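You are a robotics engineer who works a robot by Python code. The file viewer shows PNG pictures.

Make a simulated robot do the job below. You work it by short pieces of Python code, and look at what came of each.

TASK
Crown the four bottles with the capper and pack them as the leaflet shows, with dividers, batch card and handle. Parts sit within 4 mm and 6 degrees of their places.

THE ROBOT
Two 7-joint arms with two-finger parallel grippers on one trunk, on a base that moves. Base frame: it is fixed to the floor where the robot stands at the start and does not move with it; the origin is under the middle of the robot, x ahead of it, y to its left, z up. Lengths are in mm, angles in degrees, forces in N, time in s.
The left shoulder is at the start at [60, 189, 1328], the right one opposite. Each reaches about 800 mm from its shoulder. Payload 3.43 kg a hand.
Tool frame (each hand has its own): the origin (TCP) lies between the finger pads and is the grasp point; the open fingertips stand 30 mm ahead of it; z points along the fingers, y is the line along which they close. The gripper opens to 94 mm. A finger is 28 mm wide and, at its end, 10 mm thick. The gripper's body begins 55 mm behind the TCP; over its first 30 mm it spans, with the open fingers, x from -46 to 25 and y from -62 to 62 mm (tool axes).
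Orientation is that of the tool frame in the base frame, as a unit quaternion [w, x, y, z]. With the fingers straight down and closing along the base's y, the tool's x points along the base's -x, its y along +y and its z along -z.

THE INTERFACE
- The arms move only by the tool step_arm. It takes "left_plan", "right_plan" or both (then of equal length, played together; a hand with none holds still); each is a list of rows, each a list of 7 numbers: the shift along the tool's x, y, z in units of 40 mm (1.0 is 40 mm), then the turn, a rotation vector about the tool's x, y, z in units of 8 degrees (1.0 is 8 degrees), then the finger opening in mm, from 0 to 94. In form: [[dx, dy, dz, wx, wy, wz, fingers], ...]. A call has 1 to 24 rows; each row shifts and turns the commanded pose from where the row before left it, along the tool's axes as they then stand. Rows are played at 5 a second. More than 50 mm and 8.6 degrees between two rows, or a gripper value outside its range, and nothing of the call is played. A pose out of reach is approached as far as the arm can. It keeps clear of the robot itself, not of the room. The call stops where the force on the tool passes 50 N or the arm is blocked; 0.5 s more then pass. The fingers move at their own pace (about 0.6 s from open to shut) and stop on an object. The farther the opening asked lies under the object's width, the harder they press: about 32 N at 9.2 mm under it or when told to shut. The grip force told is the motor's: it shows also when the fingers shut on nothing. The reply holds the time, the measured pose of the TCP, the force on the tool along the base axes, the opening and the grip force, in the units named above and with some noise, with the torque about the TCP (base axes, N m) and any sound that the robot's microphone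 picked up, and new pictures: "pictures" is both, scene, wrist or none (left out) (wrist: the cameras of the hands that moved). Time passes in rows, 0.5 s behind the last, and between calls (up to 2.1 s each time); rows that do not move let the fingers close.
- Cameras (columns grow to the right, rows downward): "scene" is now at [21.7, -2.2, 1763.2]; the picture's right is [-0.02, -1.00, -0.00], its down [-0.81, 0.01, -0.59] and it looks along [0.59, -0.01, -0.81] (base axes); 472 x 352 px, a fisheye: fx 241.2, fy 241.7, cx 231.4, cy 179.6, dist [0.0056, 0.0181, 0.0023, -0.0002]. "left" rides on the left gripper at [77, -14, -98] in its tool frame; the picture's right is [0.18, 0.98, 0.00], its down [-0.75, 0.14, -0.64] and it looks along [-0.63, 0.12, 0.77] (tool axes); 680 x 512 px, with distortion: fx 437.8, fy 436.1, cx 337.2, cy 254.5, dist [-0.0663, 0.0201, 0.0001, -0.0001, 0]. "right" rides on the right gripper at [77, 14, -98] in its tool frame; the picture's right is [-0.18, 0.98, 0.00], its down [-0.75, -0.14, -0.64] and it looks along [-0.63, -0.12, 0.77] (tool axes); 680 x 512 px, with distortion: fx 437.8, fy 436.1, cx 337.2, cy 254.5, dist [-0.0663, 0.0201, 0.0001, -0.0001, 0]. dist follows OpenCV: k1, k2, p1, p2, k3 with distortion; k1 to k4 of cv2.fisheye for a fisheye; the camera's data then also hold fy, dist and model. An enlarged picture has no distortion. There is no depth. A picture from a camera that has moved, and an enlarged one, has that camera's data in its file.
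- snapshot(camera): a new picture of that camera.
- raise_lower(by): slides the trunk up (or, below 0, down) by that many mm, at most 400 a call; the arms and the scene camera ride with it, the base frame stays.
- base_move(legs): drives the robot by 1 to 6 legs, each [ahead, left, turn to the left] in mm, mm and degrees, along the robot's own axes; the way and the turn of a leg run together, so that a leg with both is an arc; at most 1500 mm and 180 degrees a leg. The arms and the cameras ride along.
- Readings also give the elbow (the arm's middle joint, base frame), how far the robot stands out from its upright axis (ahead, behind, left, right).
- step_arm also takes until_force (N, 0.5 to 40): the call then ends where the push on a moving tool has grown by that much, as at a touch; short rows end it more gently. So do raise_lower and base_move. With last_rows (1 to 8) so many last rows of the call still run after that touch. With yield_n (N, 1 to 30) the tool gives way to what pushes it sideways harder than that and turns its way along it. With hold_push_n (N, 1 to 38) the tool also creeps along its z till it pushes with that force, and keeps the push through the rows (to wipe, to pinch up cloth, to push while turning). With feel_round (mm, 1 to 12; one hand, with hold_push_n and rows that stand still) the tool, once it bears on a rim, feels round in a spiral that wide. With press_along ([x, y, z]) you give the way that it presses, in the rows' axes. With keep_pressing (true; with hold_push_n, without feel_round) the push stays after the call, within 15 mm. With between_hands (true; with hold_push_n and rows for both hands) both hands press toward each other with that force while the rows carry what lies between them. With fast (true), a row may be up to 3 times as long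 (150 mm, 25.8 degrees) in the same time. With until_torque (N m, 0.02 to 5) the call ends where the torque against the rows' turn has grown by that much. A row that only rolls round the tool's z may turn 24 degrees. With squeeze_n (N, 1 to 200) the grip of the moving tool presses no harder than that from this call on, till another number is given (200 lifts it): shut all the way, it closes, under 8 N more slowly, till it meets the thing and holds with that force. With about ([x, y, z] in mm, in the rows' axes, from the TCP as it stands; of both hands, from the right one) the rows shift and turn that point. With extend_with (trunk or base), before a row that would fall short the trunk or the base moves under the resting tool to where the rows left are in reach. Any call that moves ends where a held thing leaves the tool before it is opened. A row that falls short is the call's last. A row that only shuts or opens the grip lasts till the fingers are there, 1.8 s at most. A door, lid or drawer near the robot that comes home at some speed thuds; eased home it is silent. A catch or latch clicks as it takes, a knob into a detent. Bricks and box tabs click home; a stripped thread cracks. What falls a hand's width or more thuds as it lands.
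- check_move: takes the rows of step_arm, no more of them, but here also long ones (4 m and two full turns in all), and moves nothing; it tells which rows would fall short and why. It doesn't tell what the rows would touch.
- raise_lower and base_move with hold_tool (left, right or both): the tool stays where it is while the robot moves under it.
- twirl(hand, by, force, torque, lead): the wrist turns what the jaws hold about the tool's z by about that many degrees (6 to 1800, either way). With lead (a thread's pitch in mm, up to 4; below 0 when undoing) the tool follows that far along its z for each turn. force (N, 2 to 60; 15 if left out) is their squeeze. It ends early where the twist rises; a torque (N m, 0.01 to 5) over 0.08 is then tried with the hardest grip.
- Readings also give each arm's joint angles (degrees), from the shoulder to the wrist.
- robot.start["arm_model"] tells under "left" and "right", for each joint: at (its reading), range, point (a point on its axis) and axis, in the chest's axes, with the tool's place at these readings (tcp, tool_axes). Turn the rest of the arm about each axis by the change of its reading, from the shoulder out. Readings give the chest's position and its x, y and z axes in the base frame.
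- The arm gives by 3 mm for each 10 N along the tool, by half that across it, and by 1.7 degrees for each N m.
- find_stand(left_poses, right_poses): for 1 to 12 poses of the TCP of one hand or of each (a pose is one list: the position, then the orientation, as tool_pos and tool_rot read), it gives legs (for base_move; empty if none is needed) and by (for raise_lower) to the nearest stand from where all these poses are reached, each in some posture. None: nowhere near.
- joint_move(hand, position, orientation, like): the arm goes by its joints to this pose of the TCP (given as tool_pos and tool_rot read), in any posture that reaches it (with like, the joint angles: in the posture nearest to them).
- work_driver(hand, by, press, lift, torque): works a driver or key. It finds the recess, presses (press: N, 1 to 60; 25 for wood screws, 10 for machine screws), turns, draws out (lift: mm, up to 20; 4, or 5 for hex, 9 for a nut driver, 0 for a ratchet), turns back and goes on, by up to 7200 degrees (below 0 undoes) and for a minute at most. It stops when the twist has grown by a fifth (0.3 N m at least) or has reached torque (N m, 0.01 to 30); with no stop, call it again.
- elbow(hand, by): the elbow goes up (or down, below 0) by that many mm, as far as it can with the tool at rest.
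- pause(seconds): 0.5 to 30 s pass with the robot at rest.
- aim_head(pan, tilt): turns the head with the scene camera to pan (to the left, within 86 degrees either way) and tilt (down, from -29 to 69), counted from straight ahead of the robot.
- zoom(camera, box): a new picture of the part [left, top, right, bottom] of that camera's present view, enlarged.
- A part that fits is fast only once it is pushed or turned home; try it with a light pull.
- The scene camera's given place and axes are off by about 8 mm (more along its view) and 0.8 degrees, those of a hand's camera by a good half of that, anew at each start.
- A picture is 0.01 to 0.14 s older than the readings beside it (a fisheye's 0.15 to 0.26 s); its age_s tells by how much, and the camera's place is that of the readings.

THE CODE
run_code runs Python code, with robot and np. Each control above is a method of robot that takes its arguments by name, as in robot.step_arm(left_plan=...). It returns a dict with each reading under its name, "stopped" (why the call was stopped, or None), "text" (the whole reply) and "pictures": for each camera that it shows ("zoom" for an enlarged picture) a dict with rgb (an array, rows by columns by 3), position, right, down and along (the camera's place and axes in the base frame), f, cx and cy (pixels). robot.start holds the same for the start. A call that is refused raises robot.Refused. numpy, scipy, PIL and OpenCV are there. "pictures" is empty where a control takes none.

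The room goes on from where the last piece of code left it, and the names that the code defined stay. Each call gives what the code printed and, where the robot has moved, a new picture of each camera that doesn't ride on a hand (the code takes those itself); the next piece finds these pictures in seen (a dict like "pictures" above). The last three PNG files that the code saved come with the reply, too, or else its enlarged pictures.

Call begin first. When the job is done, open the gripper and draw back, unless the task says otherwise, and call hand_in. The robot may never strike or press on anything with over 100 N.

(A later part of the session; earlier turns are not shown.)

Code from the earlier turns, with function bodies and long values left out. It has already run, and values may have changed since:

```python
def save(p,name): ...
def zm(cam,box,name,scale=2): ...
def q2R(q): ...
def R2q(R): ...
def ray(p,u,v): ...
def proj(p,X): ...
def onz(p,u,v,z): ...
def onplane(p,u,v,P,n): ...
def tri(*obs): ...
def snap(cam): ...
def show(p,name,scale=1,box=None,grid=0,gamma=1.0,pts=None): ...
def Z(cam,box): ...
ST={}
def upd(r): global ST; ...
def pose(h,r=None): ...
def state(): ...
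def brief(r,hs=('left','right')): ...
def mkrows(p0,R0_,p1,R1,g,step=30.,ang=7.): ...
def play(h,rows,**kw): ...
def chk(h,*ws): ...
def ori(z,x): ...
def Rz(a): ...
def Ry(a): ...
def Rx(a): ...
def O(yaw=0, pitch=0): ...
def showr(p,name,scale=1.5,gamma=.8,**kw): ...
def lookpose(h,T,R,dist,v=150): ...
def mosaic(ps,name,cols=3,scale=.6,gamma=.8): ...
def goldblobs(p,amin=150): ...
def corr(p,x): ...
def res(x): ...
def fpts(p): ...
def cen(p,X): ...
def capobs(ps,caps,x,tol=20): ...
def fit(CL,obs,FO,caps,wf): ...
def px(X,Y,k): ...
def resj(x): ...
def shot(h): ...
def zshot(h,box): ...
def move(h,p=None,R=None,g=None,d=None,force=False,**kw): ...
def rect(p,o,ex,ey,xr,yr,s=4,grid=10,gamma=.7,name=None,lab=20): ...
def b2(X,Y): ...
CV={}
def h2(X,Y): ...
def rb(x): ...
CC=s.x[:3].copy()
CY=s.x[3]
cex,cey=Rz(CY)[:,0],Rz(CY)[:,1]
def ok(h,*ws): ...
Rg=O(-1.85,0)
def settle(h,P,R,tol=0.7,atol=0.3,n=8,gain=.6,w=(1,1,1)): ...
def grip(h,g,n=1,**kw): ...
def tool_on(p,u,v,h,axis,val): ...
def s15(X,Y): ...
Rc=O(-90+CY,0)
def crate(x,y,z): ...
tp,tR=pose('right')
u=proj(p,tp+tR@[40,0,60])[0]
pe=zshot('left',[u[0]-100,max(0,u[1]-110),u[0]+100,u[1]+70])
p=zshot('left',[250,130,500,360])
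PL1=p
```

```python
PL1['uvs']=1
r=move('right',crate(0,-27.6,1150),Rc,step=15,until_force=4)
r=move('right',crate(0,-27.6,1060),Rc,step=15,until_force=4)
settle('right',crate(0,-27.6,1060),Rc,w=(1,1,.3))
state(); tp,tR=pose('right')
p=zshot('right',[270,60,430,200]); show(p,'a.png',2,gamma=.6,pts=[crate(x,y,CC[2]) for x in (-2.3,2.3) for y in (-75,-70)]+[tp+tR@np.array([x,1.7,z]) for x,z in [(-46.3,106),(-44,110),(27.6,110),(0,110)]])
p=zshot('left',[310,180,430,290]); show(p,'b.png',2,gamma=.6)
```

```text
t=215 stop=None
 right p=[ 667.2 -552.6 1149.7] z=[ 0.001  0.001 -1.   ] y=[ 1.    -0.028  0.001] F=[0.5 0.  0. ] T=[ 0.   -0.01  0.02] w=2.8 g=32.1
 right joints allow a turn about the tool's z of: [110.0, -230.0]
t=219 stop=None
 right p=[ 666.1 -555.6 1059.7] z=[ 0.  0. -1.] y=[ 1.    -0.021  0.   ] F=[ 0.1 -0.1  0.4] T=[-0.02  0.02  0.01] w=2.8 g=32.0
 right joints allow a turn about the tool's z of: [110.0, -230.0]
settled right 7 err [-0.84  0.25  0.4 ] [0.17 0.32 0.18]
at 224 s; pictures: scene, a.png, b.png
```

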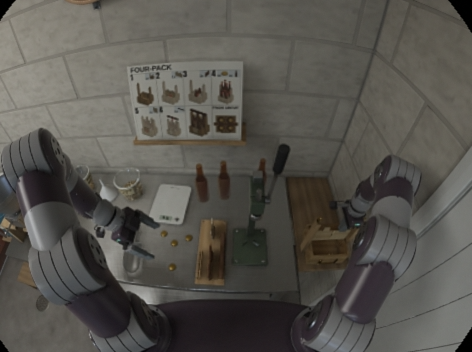

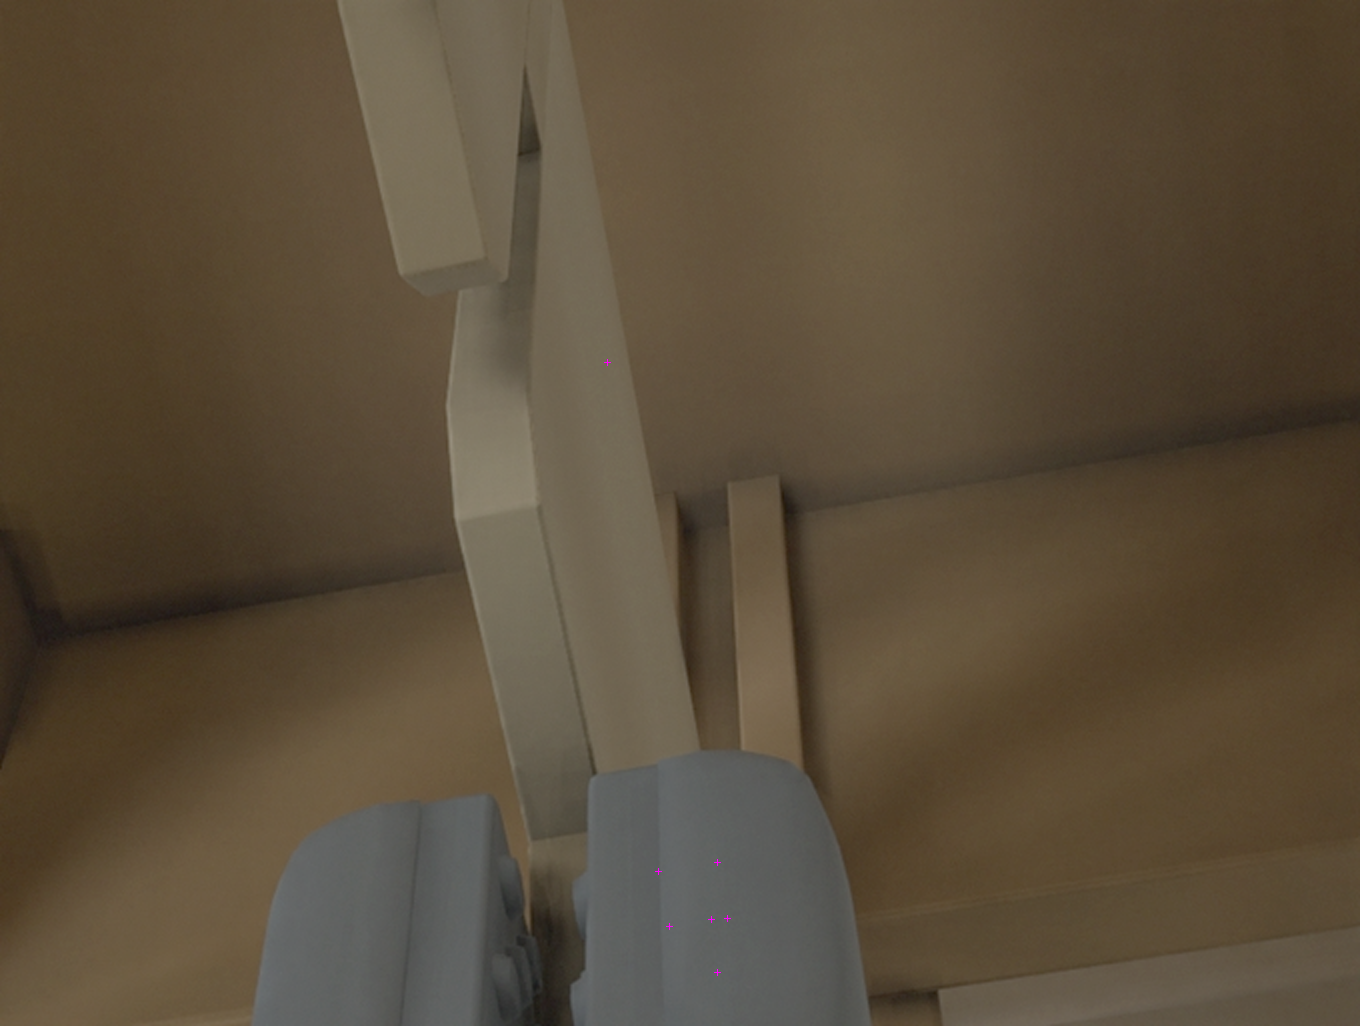

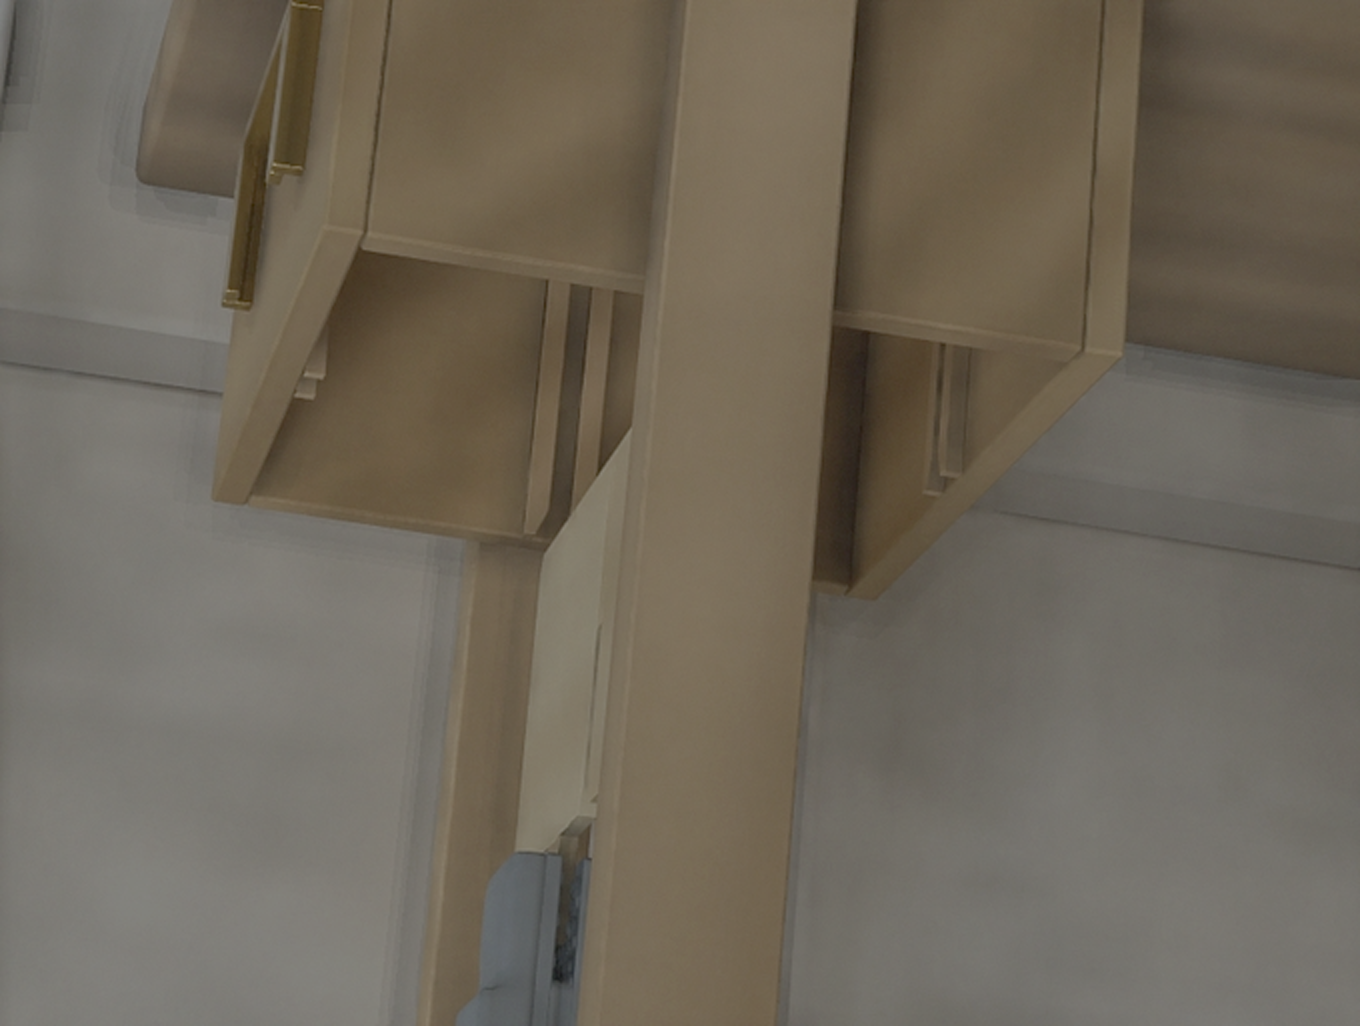

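```python
r=move('right',crate(0,-28.8,1040),Rc,step=4,until_force=4)
print(r['text'])
```

```text
t=226 stop=None
 right p=[ 666.8 -554.9 1041.2] z=[-0.    -0.008 -1.   ] y=[ 1.    -0.023  0.   ] F=[ 0.3  0.2 -0.1] T=[-0.02  0.01  0.  ] w=2.8 g=32.2
 right joints allow a turn about the tool's z of: [110.0, -230.0]
time: 225.8
left_tool_pos: [556.2, 121.0, 1188.6]
left_tool_rot: [0.209, 0.676, 0.674, -0.212]
left_force: [-0.2, 0.3, -0.2]
left_torque: [-0.01, 0.0, -0.01]
left_gripper_width: 93.9
left_grasp_force: 0.1
left_joint angles: [32.8, 25.6, 22.6, 113.9, 41.2, 46.6, -159.2]
left_elbow: [460.7, 177.6, 1603.5]
right_tool_pos: [666.8, -554.9, 1041.2]
right_tool_rot: [0.003, 0.715, 0.699, -0.003]
right_force: [0.3, 0.2, -0.1]
right_torque: [-0.02, 0.01, 0.0]
right_gripper_width: 2.8
right_grasp_force: 32.2
right_joint angles: [31.7, 57.6, 18.5, 76.3, -0.4, 27.2, 59.8]
right_elbow: [530.1, -470.7, 1470.9]
right joints allow a turn about the tool's z of: [110.0, -230.0]
trunk travel left (down, up): [-952.0, 38.0]
robot x, y, heading: [221.0, -125.1, -0.3]
stands out: [501.0, 256.0, 423.0, 479.0]
chest position: [222.4, -126.2, 1381.3]
chest axes: [[1.0, -0.0029, -0.0017], [0.0029, 1.0, 0.0003], [0.0017, -0.0003, 1.0]]
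head pan, tilt: [0.1, 49.9]
at 226 s; pictures: scene
```

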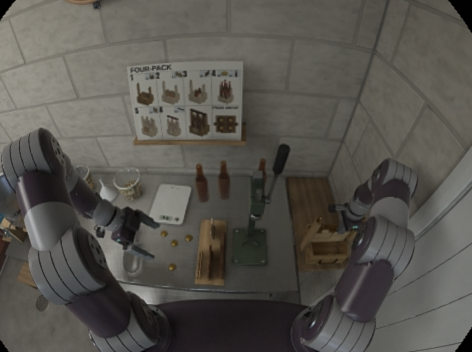

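```python
r=move('right',crate(0,-28.6,1005),Rc,step=5,until_force=5)
if not r['stopped']: r=move('right',crate(0,-28.6,970),Rc,step=3,until_force=5)
p=shot('right'); show(p,'a.png',2,box=(100,0,600,370),gamma=.6)
p=zshot('left',[310,180,430,290]); show(p,'b.png',1.5,gamma=.6)
```

```text
t=228 stop=None
 right p=[ 666.2 -554.1 1005.9] z=[ 0.001 -0.001 -1.   ] y=[ 1.    -0.028  0.001] F=[ 0.6 -1.   0.3] T=[-0.05 -0.02  0.03] w=2.8 g=32.0
 right joints allow a turn about the tool's z of: [110.0, -230.0]
t=230 stop=stopped in row 11 (right hand): the force on the tool changed by as much as was asked; the commanded pose now lies on the row's line, as far along as the tool got
 right p=[ 666.  -555.   977.9] z=[ 0.  0. -1.] y=[ 1.    -0.028  0.   ] F=[ 0.3 -0.5 -0.3] T=[ 0.03 -0.01  0.02] w=2.8 g=32.2
 right joints allow a turn about the tool's z of: [110.0, -230.0]
 stopped in row 11 (right hand): the force on the tool changed by as much as was asked; the commanded pose now lies on the row's line, as far along as the tool got
at 231 s; pictures: scene, a.png, b.png
```

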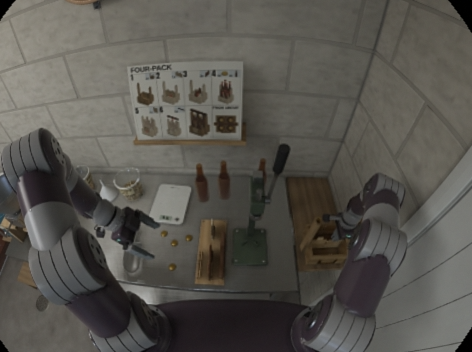

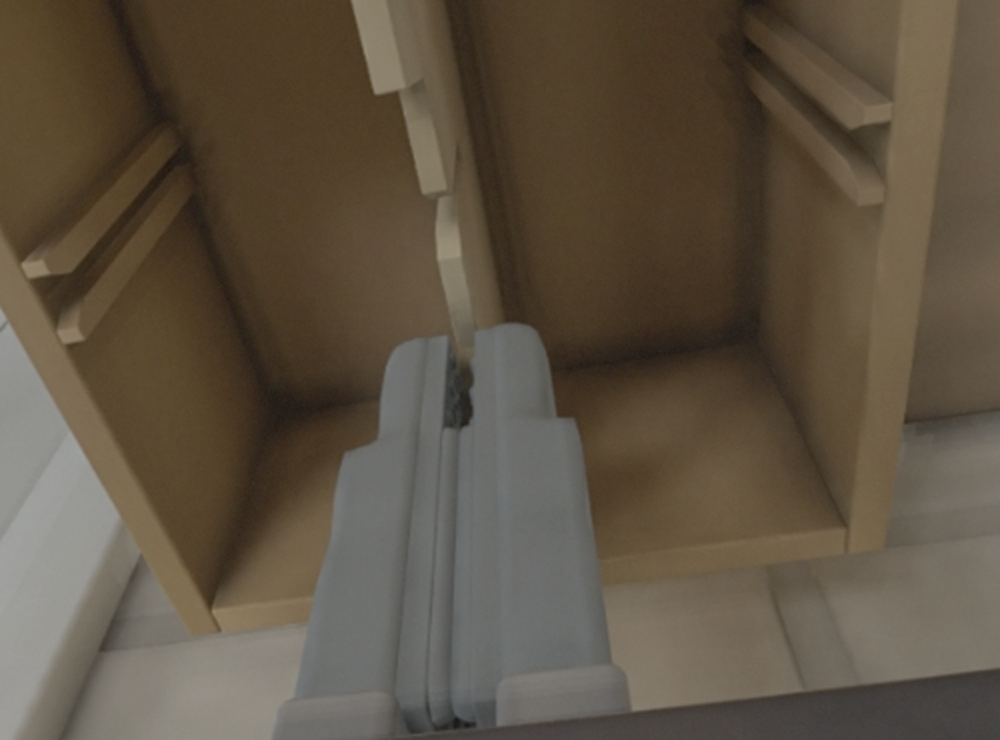

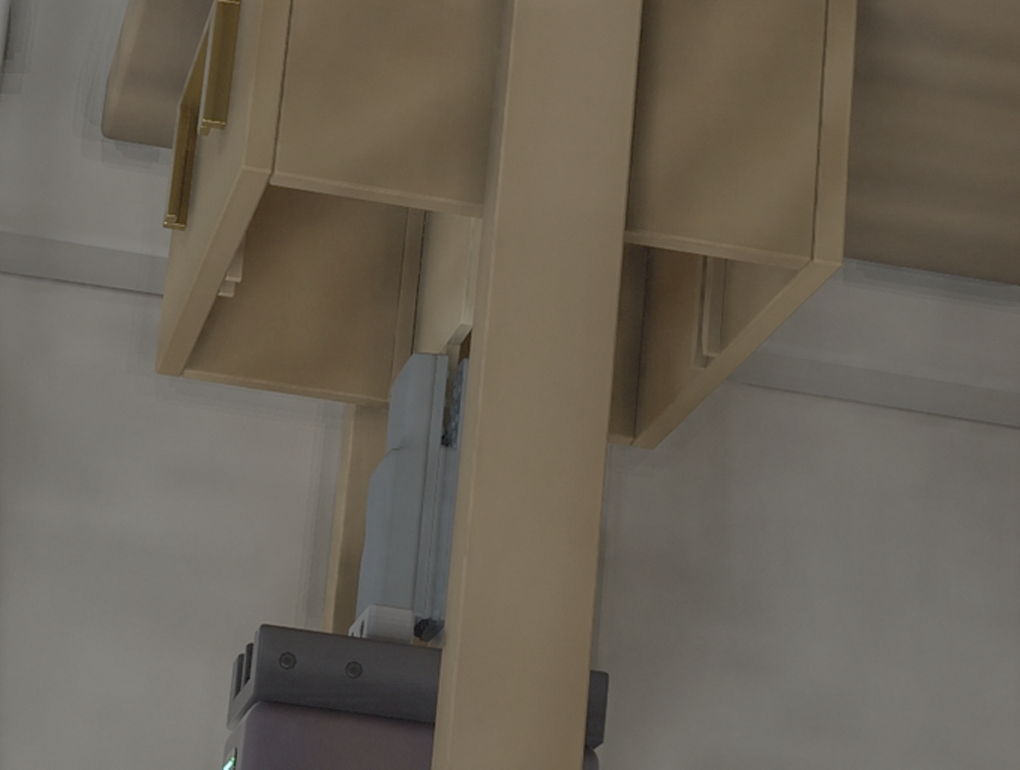

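```python
grip('right',22,3)
r=move('right',crate(0,-28,1060),Rc,step=15,until_force=5,quiet=True)
r=move('right',crate(0,-28,1170),Rc,step=25,quiet=True)
move('right',[620,-510,1190],O(0,0),g=94,quiet=True); robot.pause(seconds=.5)
p=zshot('right',[190,0,480,230]); CV['dz']=p
rect(p,CC,-cey,cex,(-100,100),(-100,90),5,gamma=.6,name='a.png')
```

```text
at 240 s; pictures: scene, a.png
```

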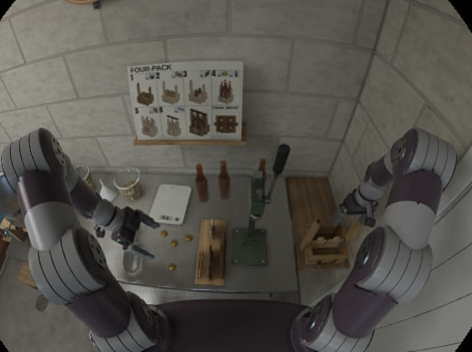

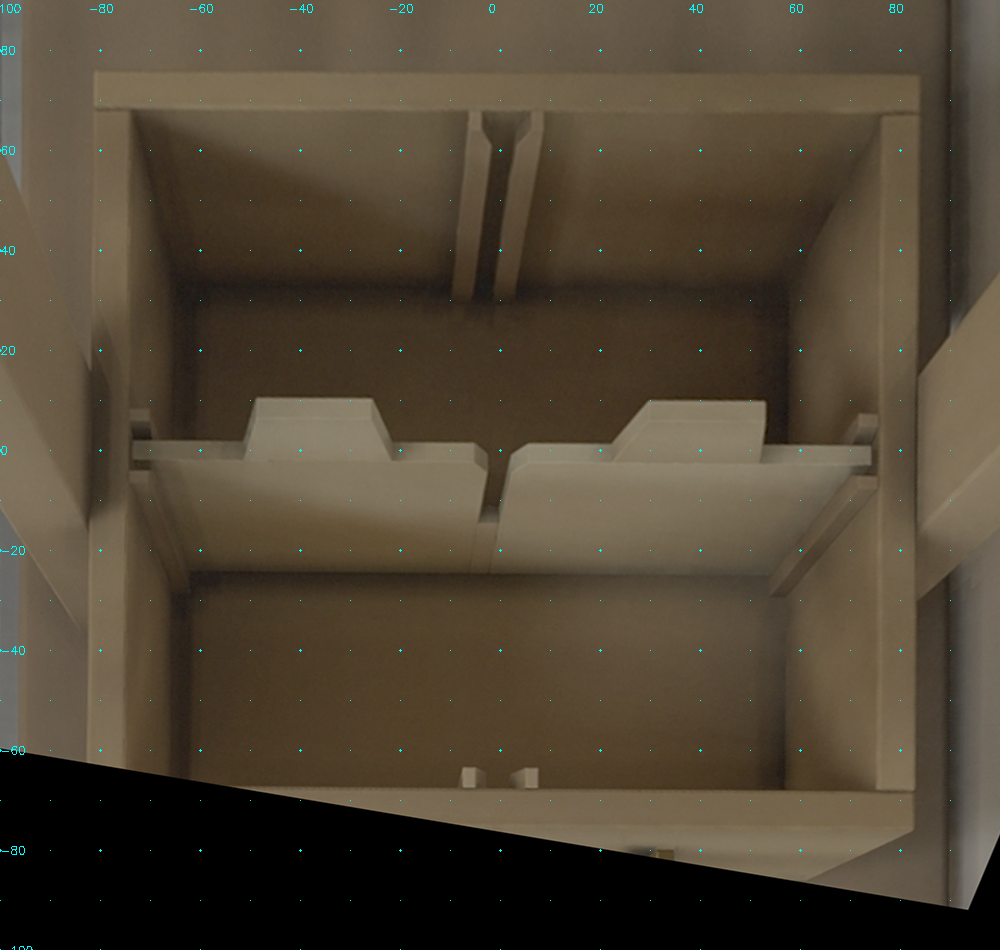

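```python
move('left',[600,200,1130],O(-85,32),quiet=True)
move('right',[520,-400,1200],O(0,0),g=24,quiet=True)
move('right',[530,-150,1150],O(0,0),quiet=True)
Rg=O(-1.6,0)
move('right',[634,-45.2,1020],Rg,quiet=True); settle('right',[634,-45.2,1010],Rg,tol=1.0,n=4)
state(); tp,tR=pose('right')
p=shot('right'); show(p,'a.png',3,box=(200,0,520,340),gamma=.7,pts=[[646,-45.5,963.5],[624,-45,963.5],[665.5,-46,941.5],[572.3,-43.7,963.5],tp+tR@[14,0,30],tp+tR@[-14,0,30]])
```

```text
settled right 3 err [-0.9 -0.1  0.6] [ 0.  0. -0.]
at 251 s; pictures: scene, a.png
```

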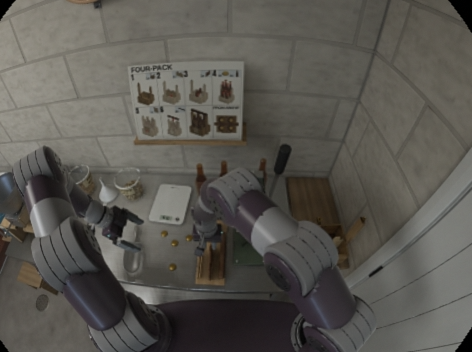

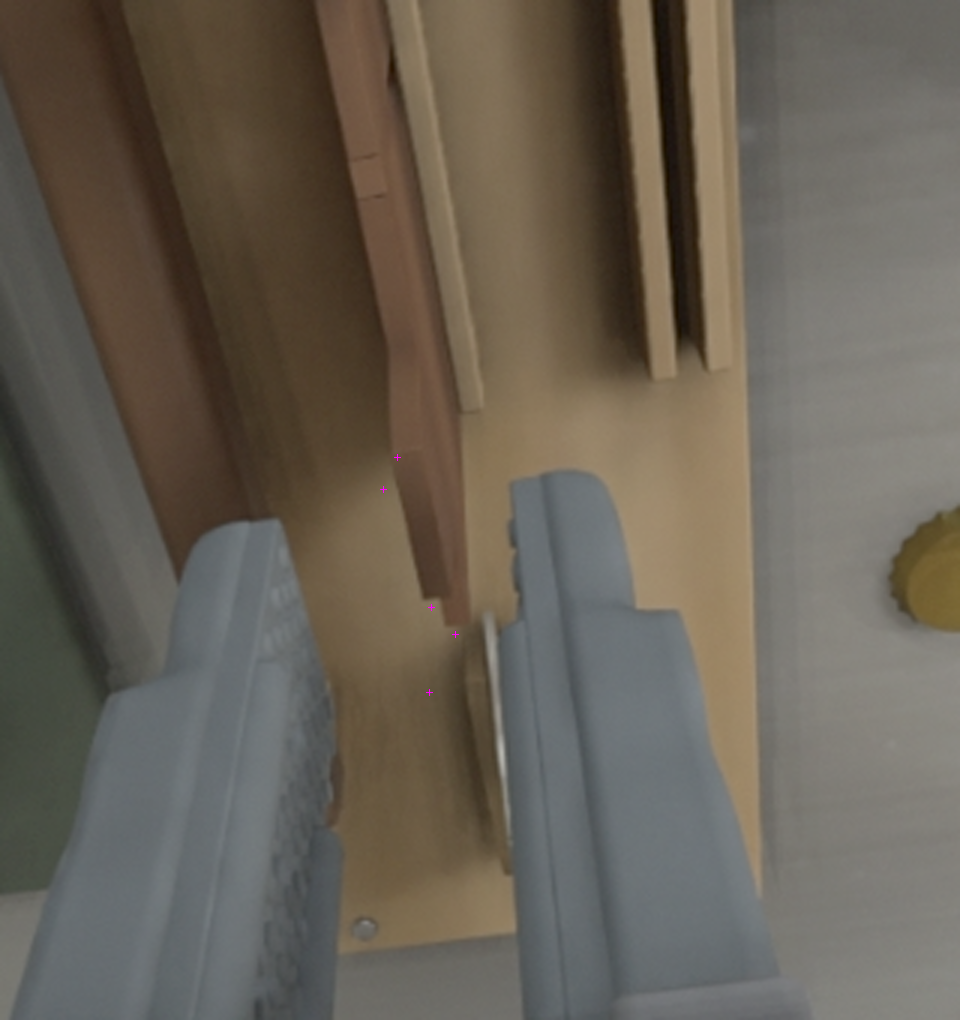

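```python
G=np.array([634,-45.3,975.5])
move('right',G,Rg,step=12,until_force=6,quiet=True); settle('right',G,Rg,tol=0.9,n=5,w=(.5,1,.5))
r=grip('right',0,3); brief(r,['right'])
tp,tR=pose('right'); print('divider bottom centre in tool',tR.T@(np.array([598.3,-44.5,866.5])-tp))
move('right',d=[0,0,25],step=8,until_force=8,quiet=True)
move('right',d=[0,0,90],step=20,quiet=True)
move('left',[600,170,1150],O(-85,35),quiet=True); state(); brief(ST,['right'])
tp,tR=pose('right'); p=shot('left'); 
u=proj(p,tp+tR@[35,0,70])[0]; print(u)
pz=zshot('left',[u[0]-130,max(0,u[1]-95),u[0]+130,u[1]+95])
rect(pz,tp+tR[:,1]*1.7,tR[:,0],-tR[:,2],(-50,120),(-125,10),6,name='a.png')
```

```text
settled right 2 err [ 0.   0.3 -1.6] [ 0.  0. -0.]
t=255 stop=None
 right p=[634.2 -45.3 974. ] z=[ 0.002  0.002 -1.   ] y=[0.028 1.    0.002] F=[ 1.   1.5 -0.5] T=[ 0.04 -0.03 -0.05] w=2.7 g=32.2
 left_mean force: [-0.03, 0.01, 0.2]
 right_mean force: [0.2, 0.51, 0.09]
 right joints allow a turn about the tool's z of: [130.0, -210.0]
divider bottom centre in tool [ 36.12  -0.42 107.43]
t=259 stop=None
 right p=[ 634.3  -45.5 1088.9] z=[ 0.  0. -1.] y=[0.026 1.    0.   ] F=[ 0.1 -0.3 -0.2] T=[-0.02 -0.04  0.01] w=2.7 g=31.8
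 left_mean force: [-0.14, -0.08, 0.25]
 right_mean force: [-0.06, -0.11, -0.59]
[300.6  158.98]
at 259 s; pictures: scene, a.png
```

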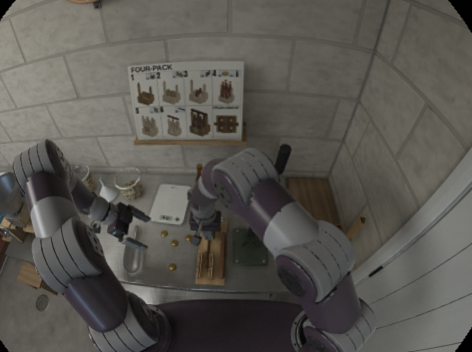

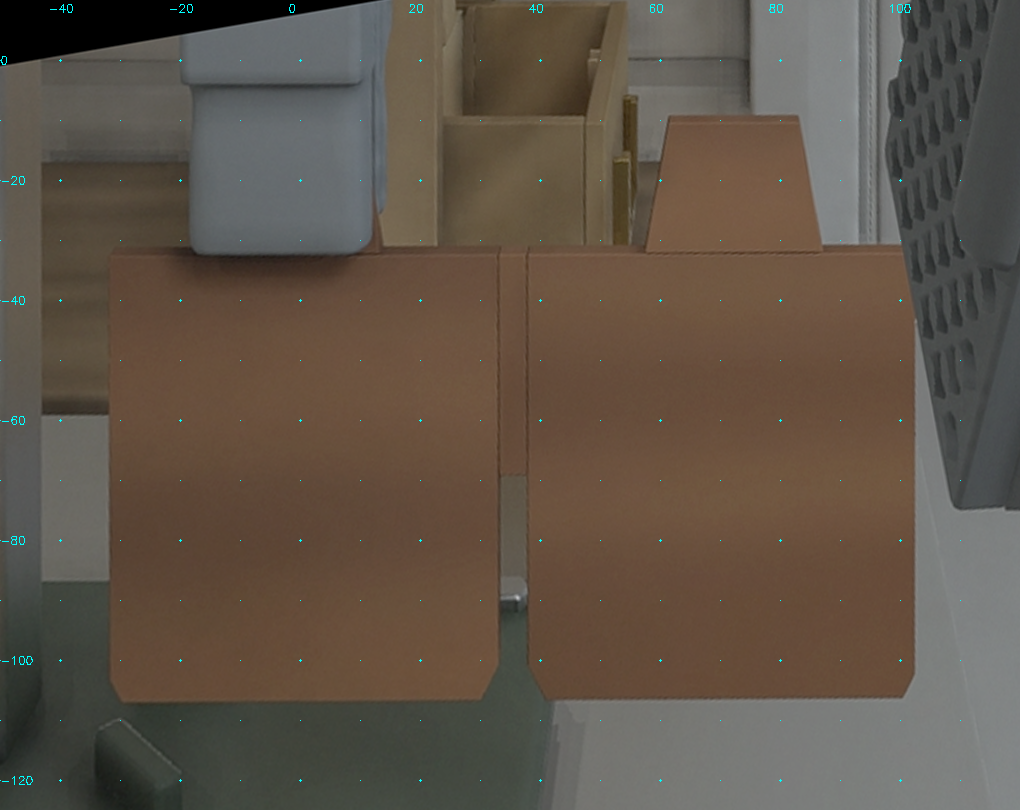

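```python
Rc=O(CY-0.3,0)
print(ok('right',([560,-100,1150],Rg),([550,-400,1170],Rg),([570,-524,1170],Rc),(crate(35.5,-.6,1160),Rc),(crate(35.5,-.6,975),Rc)))
move('right',[560,-100,1150],Rg,quiet=True);move('right',[550,-400,1170],Rg,quiet=True);move('right',[570,-524,1170],Rc,quiet=True)
move('right',crate(35.5,-.6,1160),Rc,quiet=True)
r=move('right',crate(35.5,-.6,1058),Rc,step=15,until_force=4)
settle('right',crate(35.5,-.6,1058),Rc,w=(1,1,.3),n=5)
move('left',[556,120,1190],O(-90,35),quiet=True)
state(); tp,tR=pose('right')
p=zshot('right',[270,0,430,200]); show(p,'a.png',2,gamma=.6,pts=[crate(x,y,CC[2]) for x in (0,68) for y in (-2.9,1.7)]+[tp+tR@np.array([x,1.7,z]) for x,z in [(35.5,106.7),(0,106.7)]])
p=zshot('left',[310,180,430,290]); show(p,'b.png',2,gamma=.6)
```

```text
(True, 'every row is in reach')
t=271 stop=None
 right p=[ 702.  -526.1 1058.3] z=[ 0.002 -0.002 -1.   ] y=[ 0.026  1.    -0.002] F=[ 0.8  1.  -0.1] T=[ 0.    0.   -0.01] w=2.7 g=31.6
 right joints allow a turn about the tool's z of: [190.0, -140.0]
settled right 4 err [-0.22 -0.33 -1.3 ] [ 0.    0.23 -0.17]
at 275 s; pictures: scene, a.png, b.png
```

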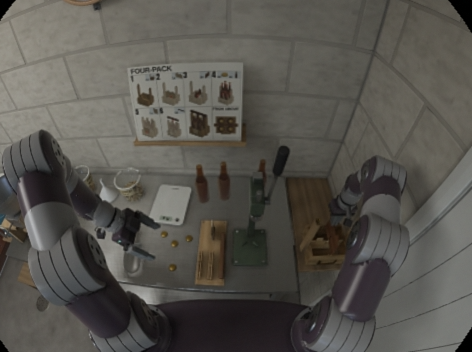

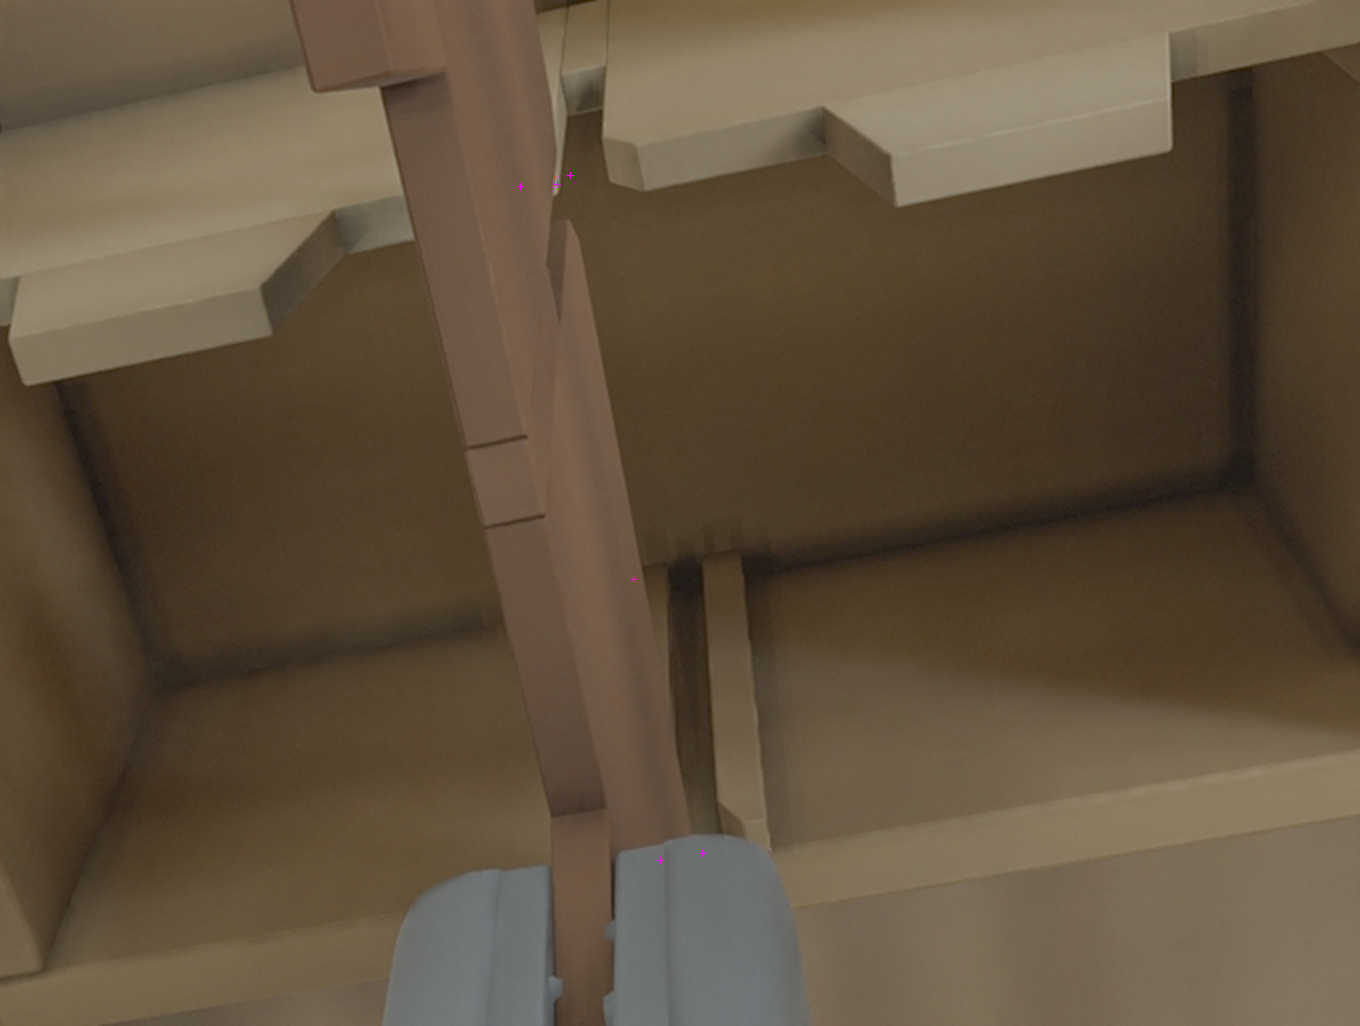

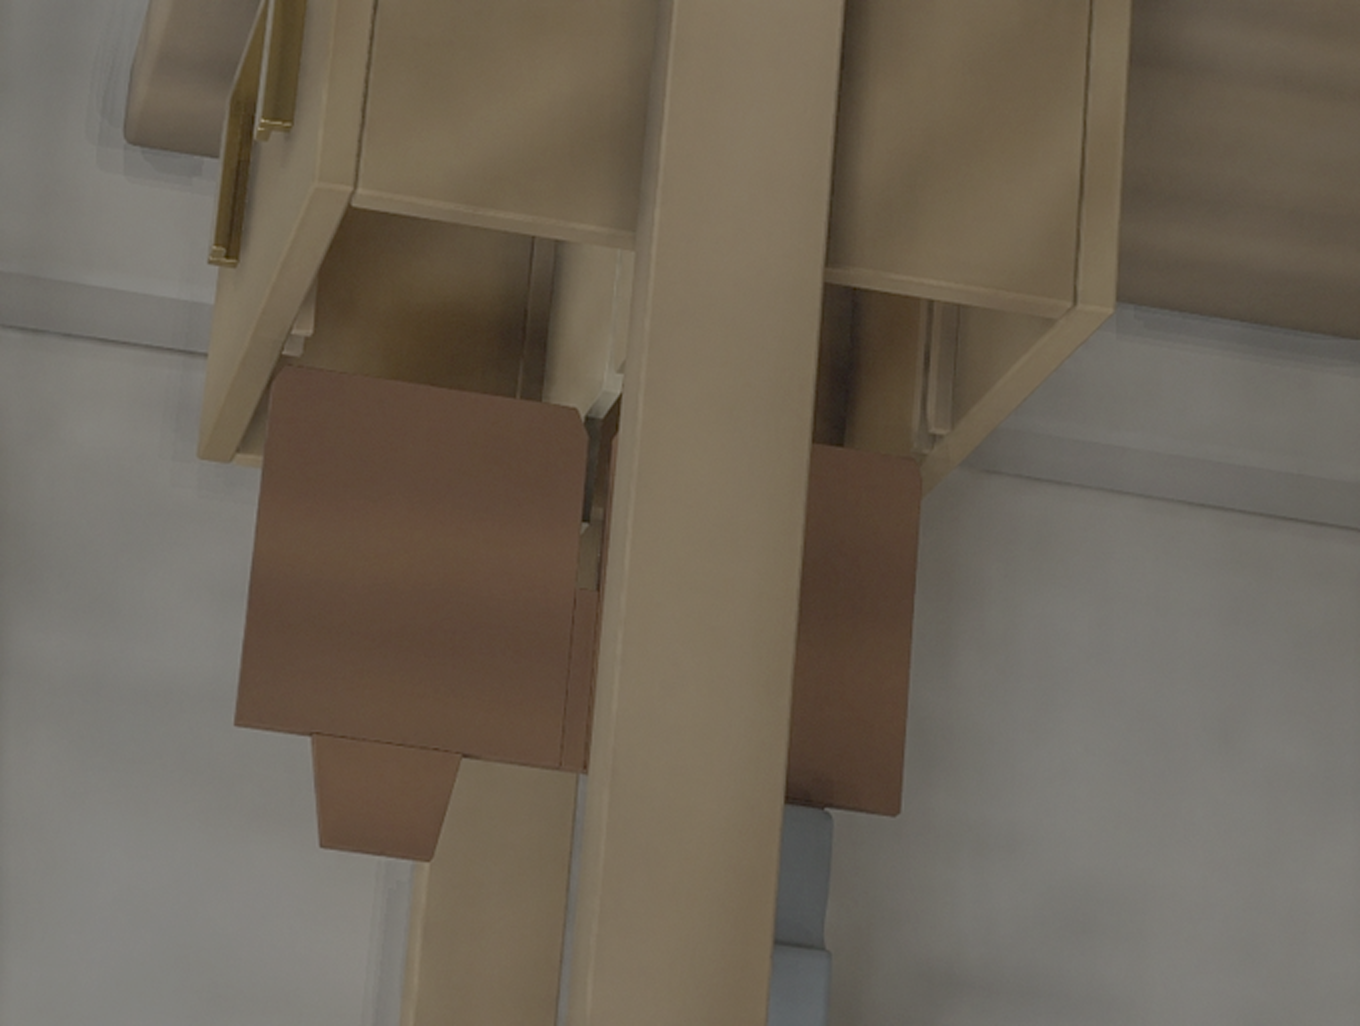

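```python
r=move('right',crate(35.3,0.6,1036),Rc,step=4,until_force=4)
if not r['stopped']: r=move('right',crate(35.3,0.6,1000),Rc,step=4,until_force=5)
if not r['stopped']: r=move('right',crate(35.3,0.6,968),Rc,step=3,until_force=5)
p=shot('right'); show(p,'a.png',2,box=(100,0,600,370),gamma=.6)
```

```text
t=276 stop=stopped in row 4 (right hand): the force on the tool changed by as much as was asked; the commanded pose now lies on the row's line, as far along as the tool got
 right p=[ 701.6 -526.5 1051.5] z=[ 0.002 -0.002 -1.   ] y=[ 0.032  0.999 -0.002] F=[ 0.2 -0.5  0.5] T=[-0.05  0.    0.04] w=2.7 g=32.4
 right joints allow a turn about the tool's z of: [190.0, -140.0]
 stopped in row 4 (right hand): the force on the tool changed by as much as was asked; the commanded pose now lies on the row's line, as far along as the tool got
at 277 s; pictures: scene, a.png
```

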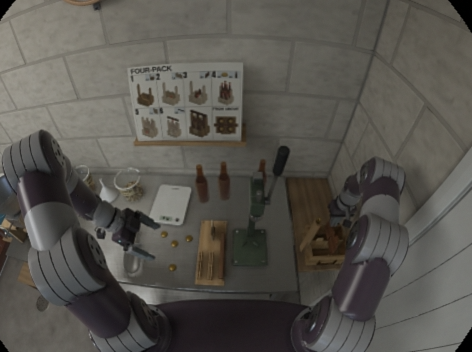

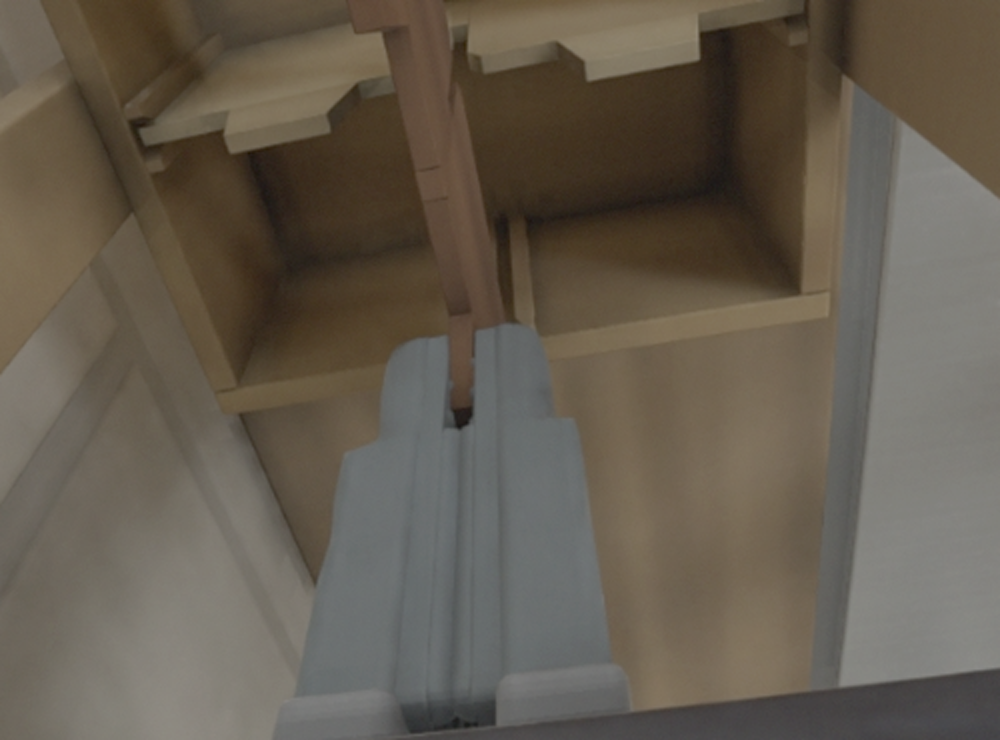

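```python
state(); tp,tR=pose('right'); brief(ST,['right'])
p=zshot('right',[280,0,420,190]); PD=p; show(p,'a.png',2,gamma=.6,pts=[crate(x,y,CC[2]) for x in (0,68) for y in (-2.9,1.7)]+[tp+tR@np.array([x,1.7,z]) for x,z in [(35.5,106.7),(0,106.7)]])
p=zshot('left',[320,200,410,270]); show(p,'b.png',2,gamma=.6)
p=Z('scene',[295,215,350,270]); show(p,'c.png',2,gamma=.6)
```

```text
t=277 stop=None
 right p=[ 701.8 -526.2 1051.4] z=[ 0.002 -0.002 -1.   ] y=[ 0.032  0.999 -0.002] F=[0.8 0.1 0.9] T=[-0.02 -0.07  0.01] w=2.7 g=31.7
 left_mean force: [0.35, 0.29, 0.22]
 right_mean force: [0.82, -0.33, 0.5]
at 277 s; pictures: scene, a.png, b.png, c.png
```

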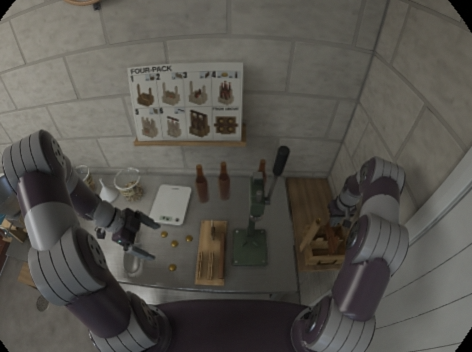

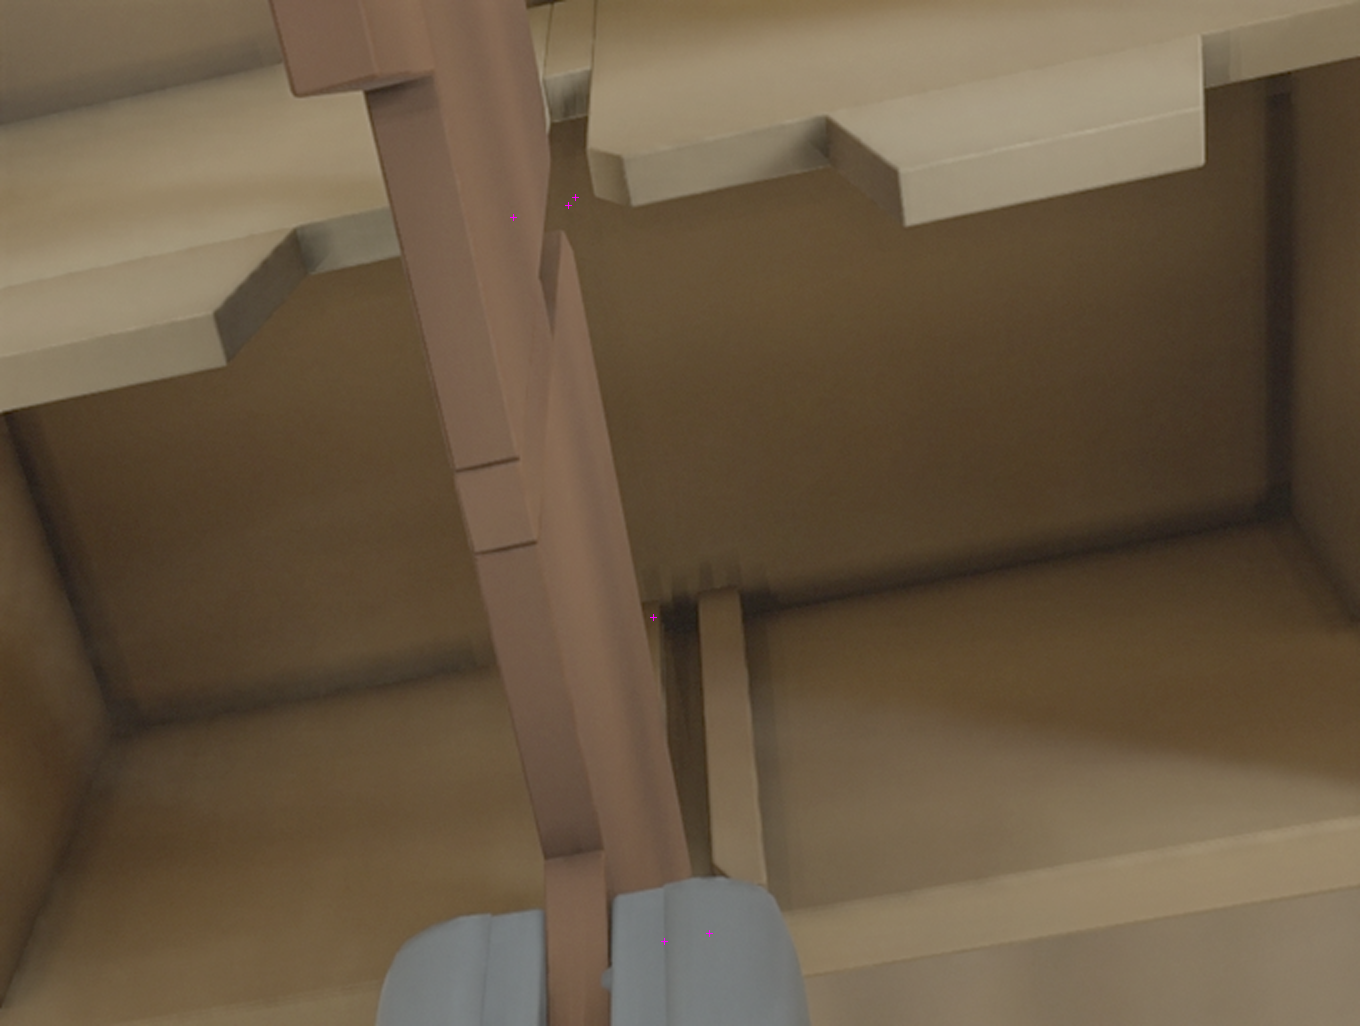

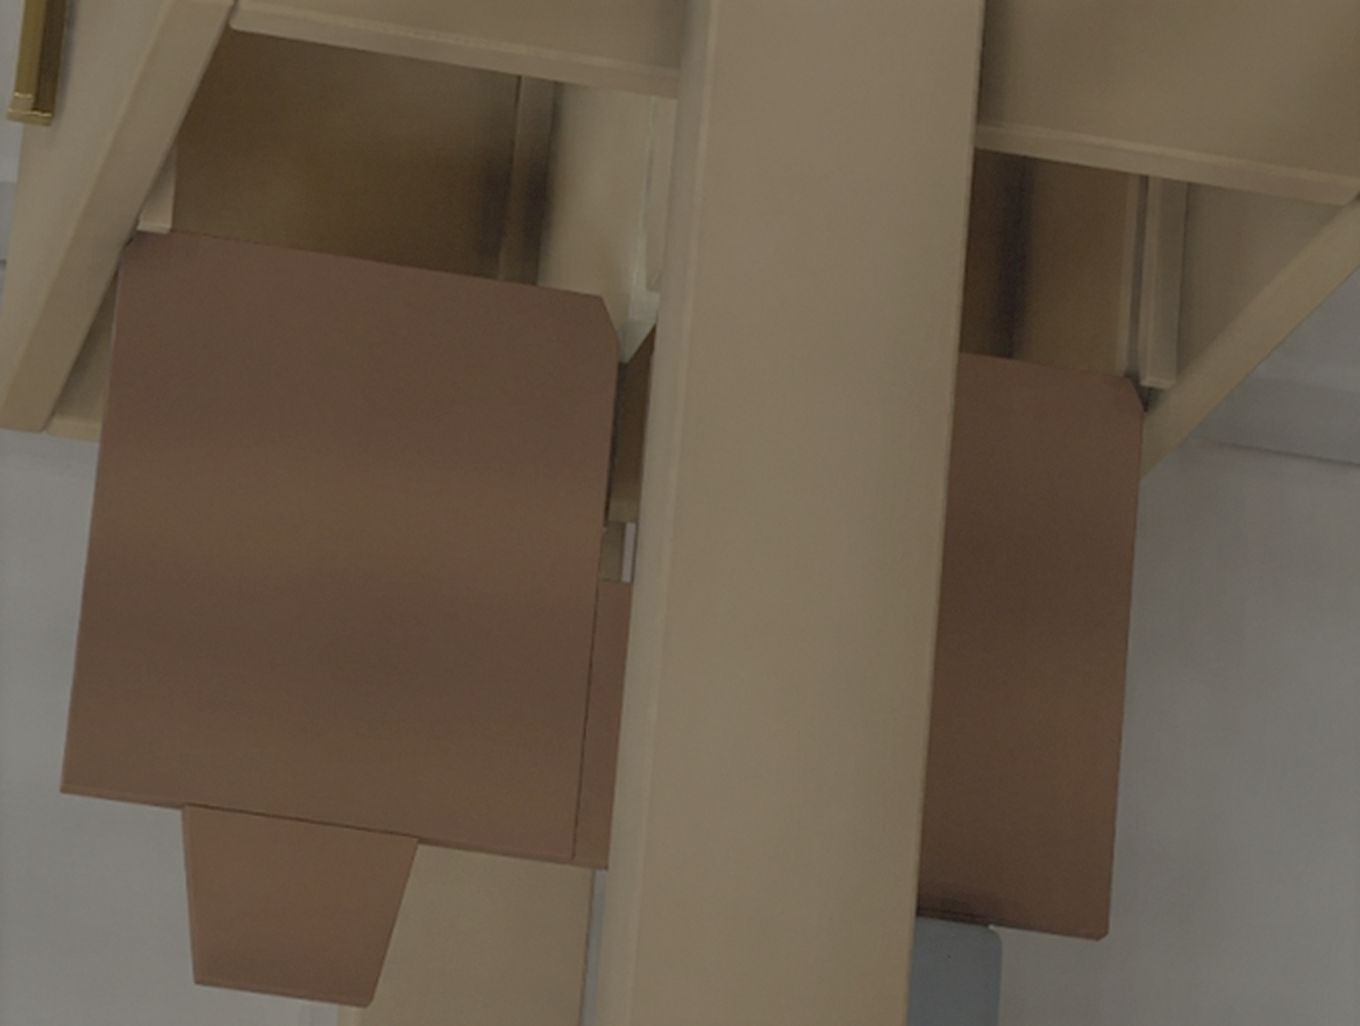

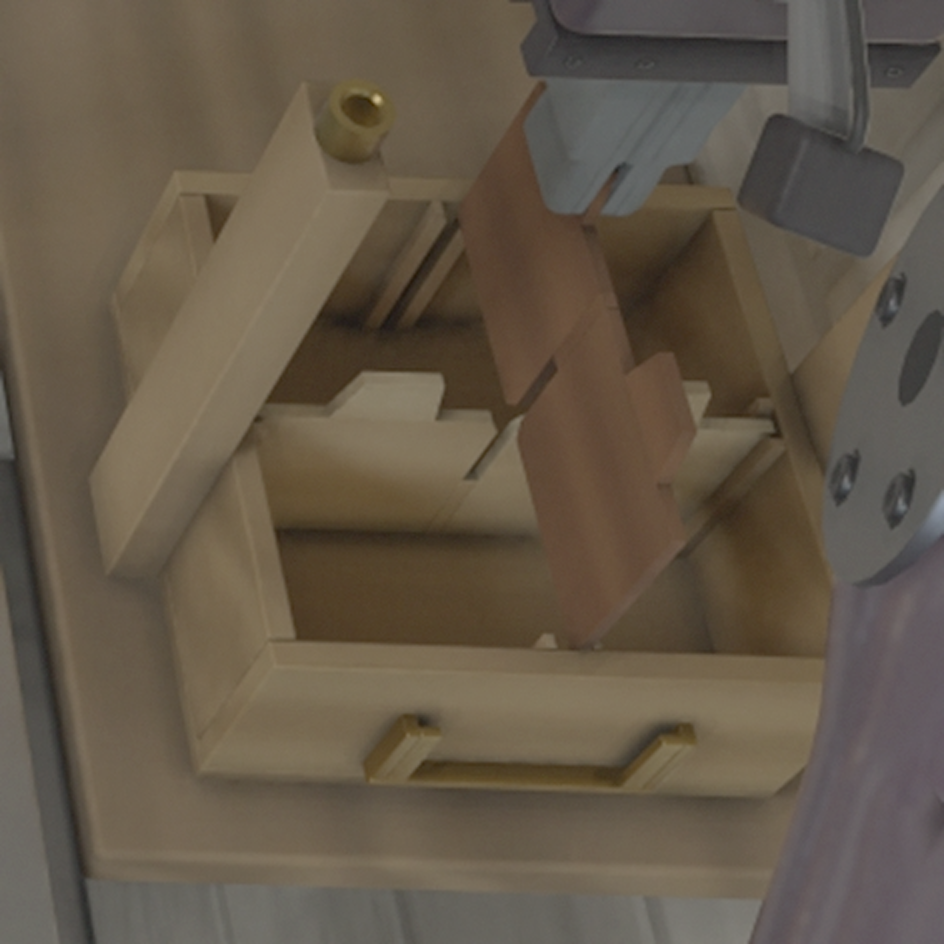

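```python
Rc=O(-2.3,0); P=np.array([702.0,-524.8,1054.5])
move('right',P,Rc,quiet=True); settle('right',P,Rc,w=(.7,1,.3),n=8,tol=.6)
state(); tp,tR=pose('right')
p=zshot('right',[280,0,420,190]); show(p,'a.png',1.5,gamma=.6)
p=Z('scene',[310,232,340,262]); show(p,'c.png',2,gamma=.6)
```

```text
settled right 1 err [ 0.4 -0.2 -1. ] [ 0.    0.   -0.11]
at 279 s; pictures: scene, a.png, c.png
```

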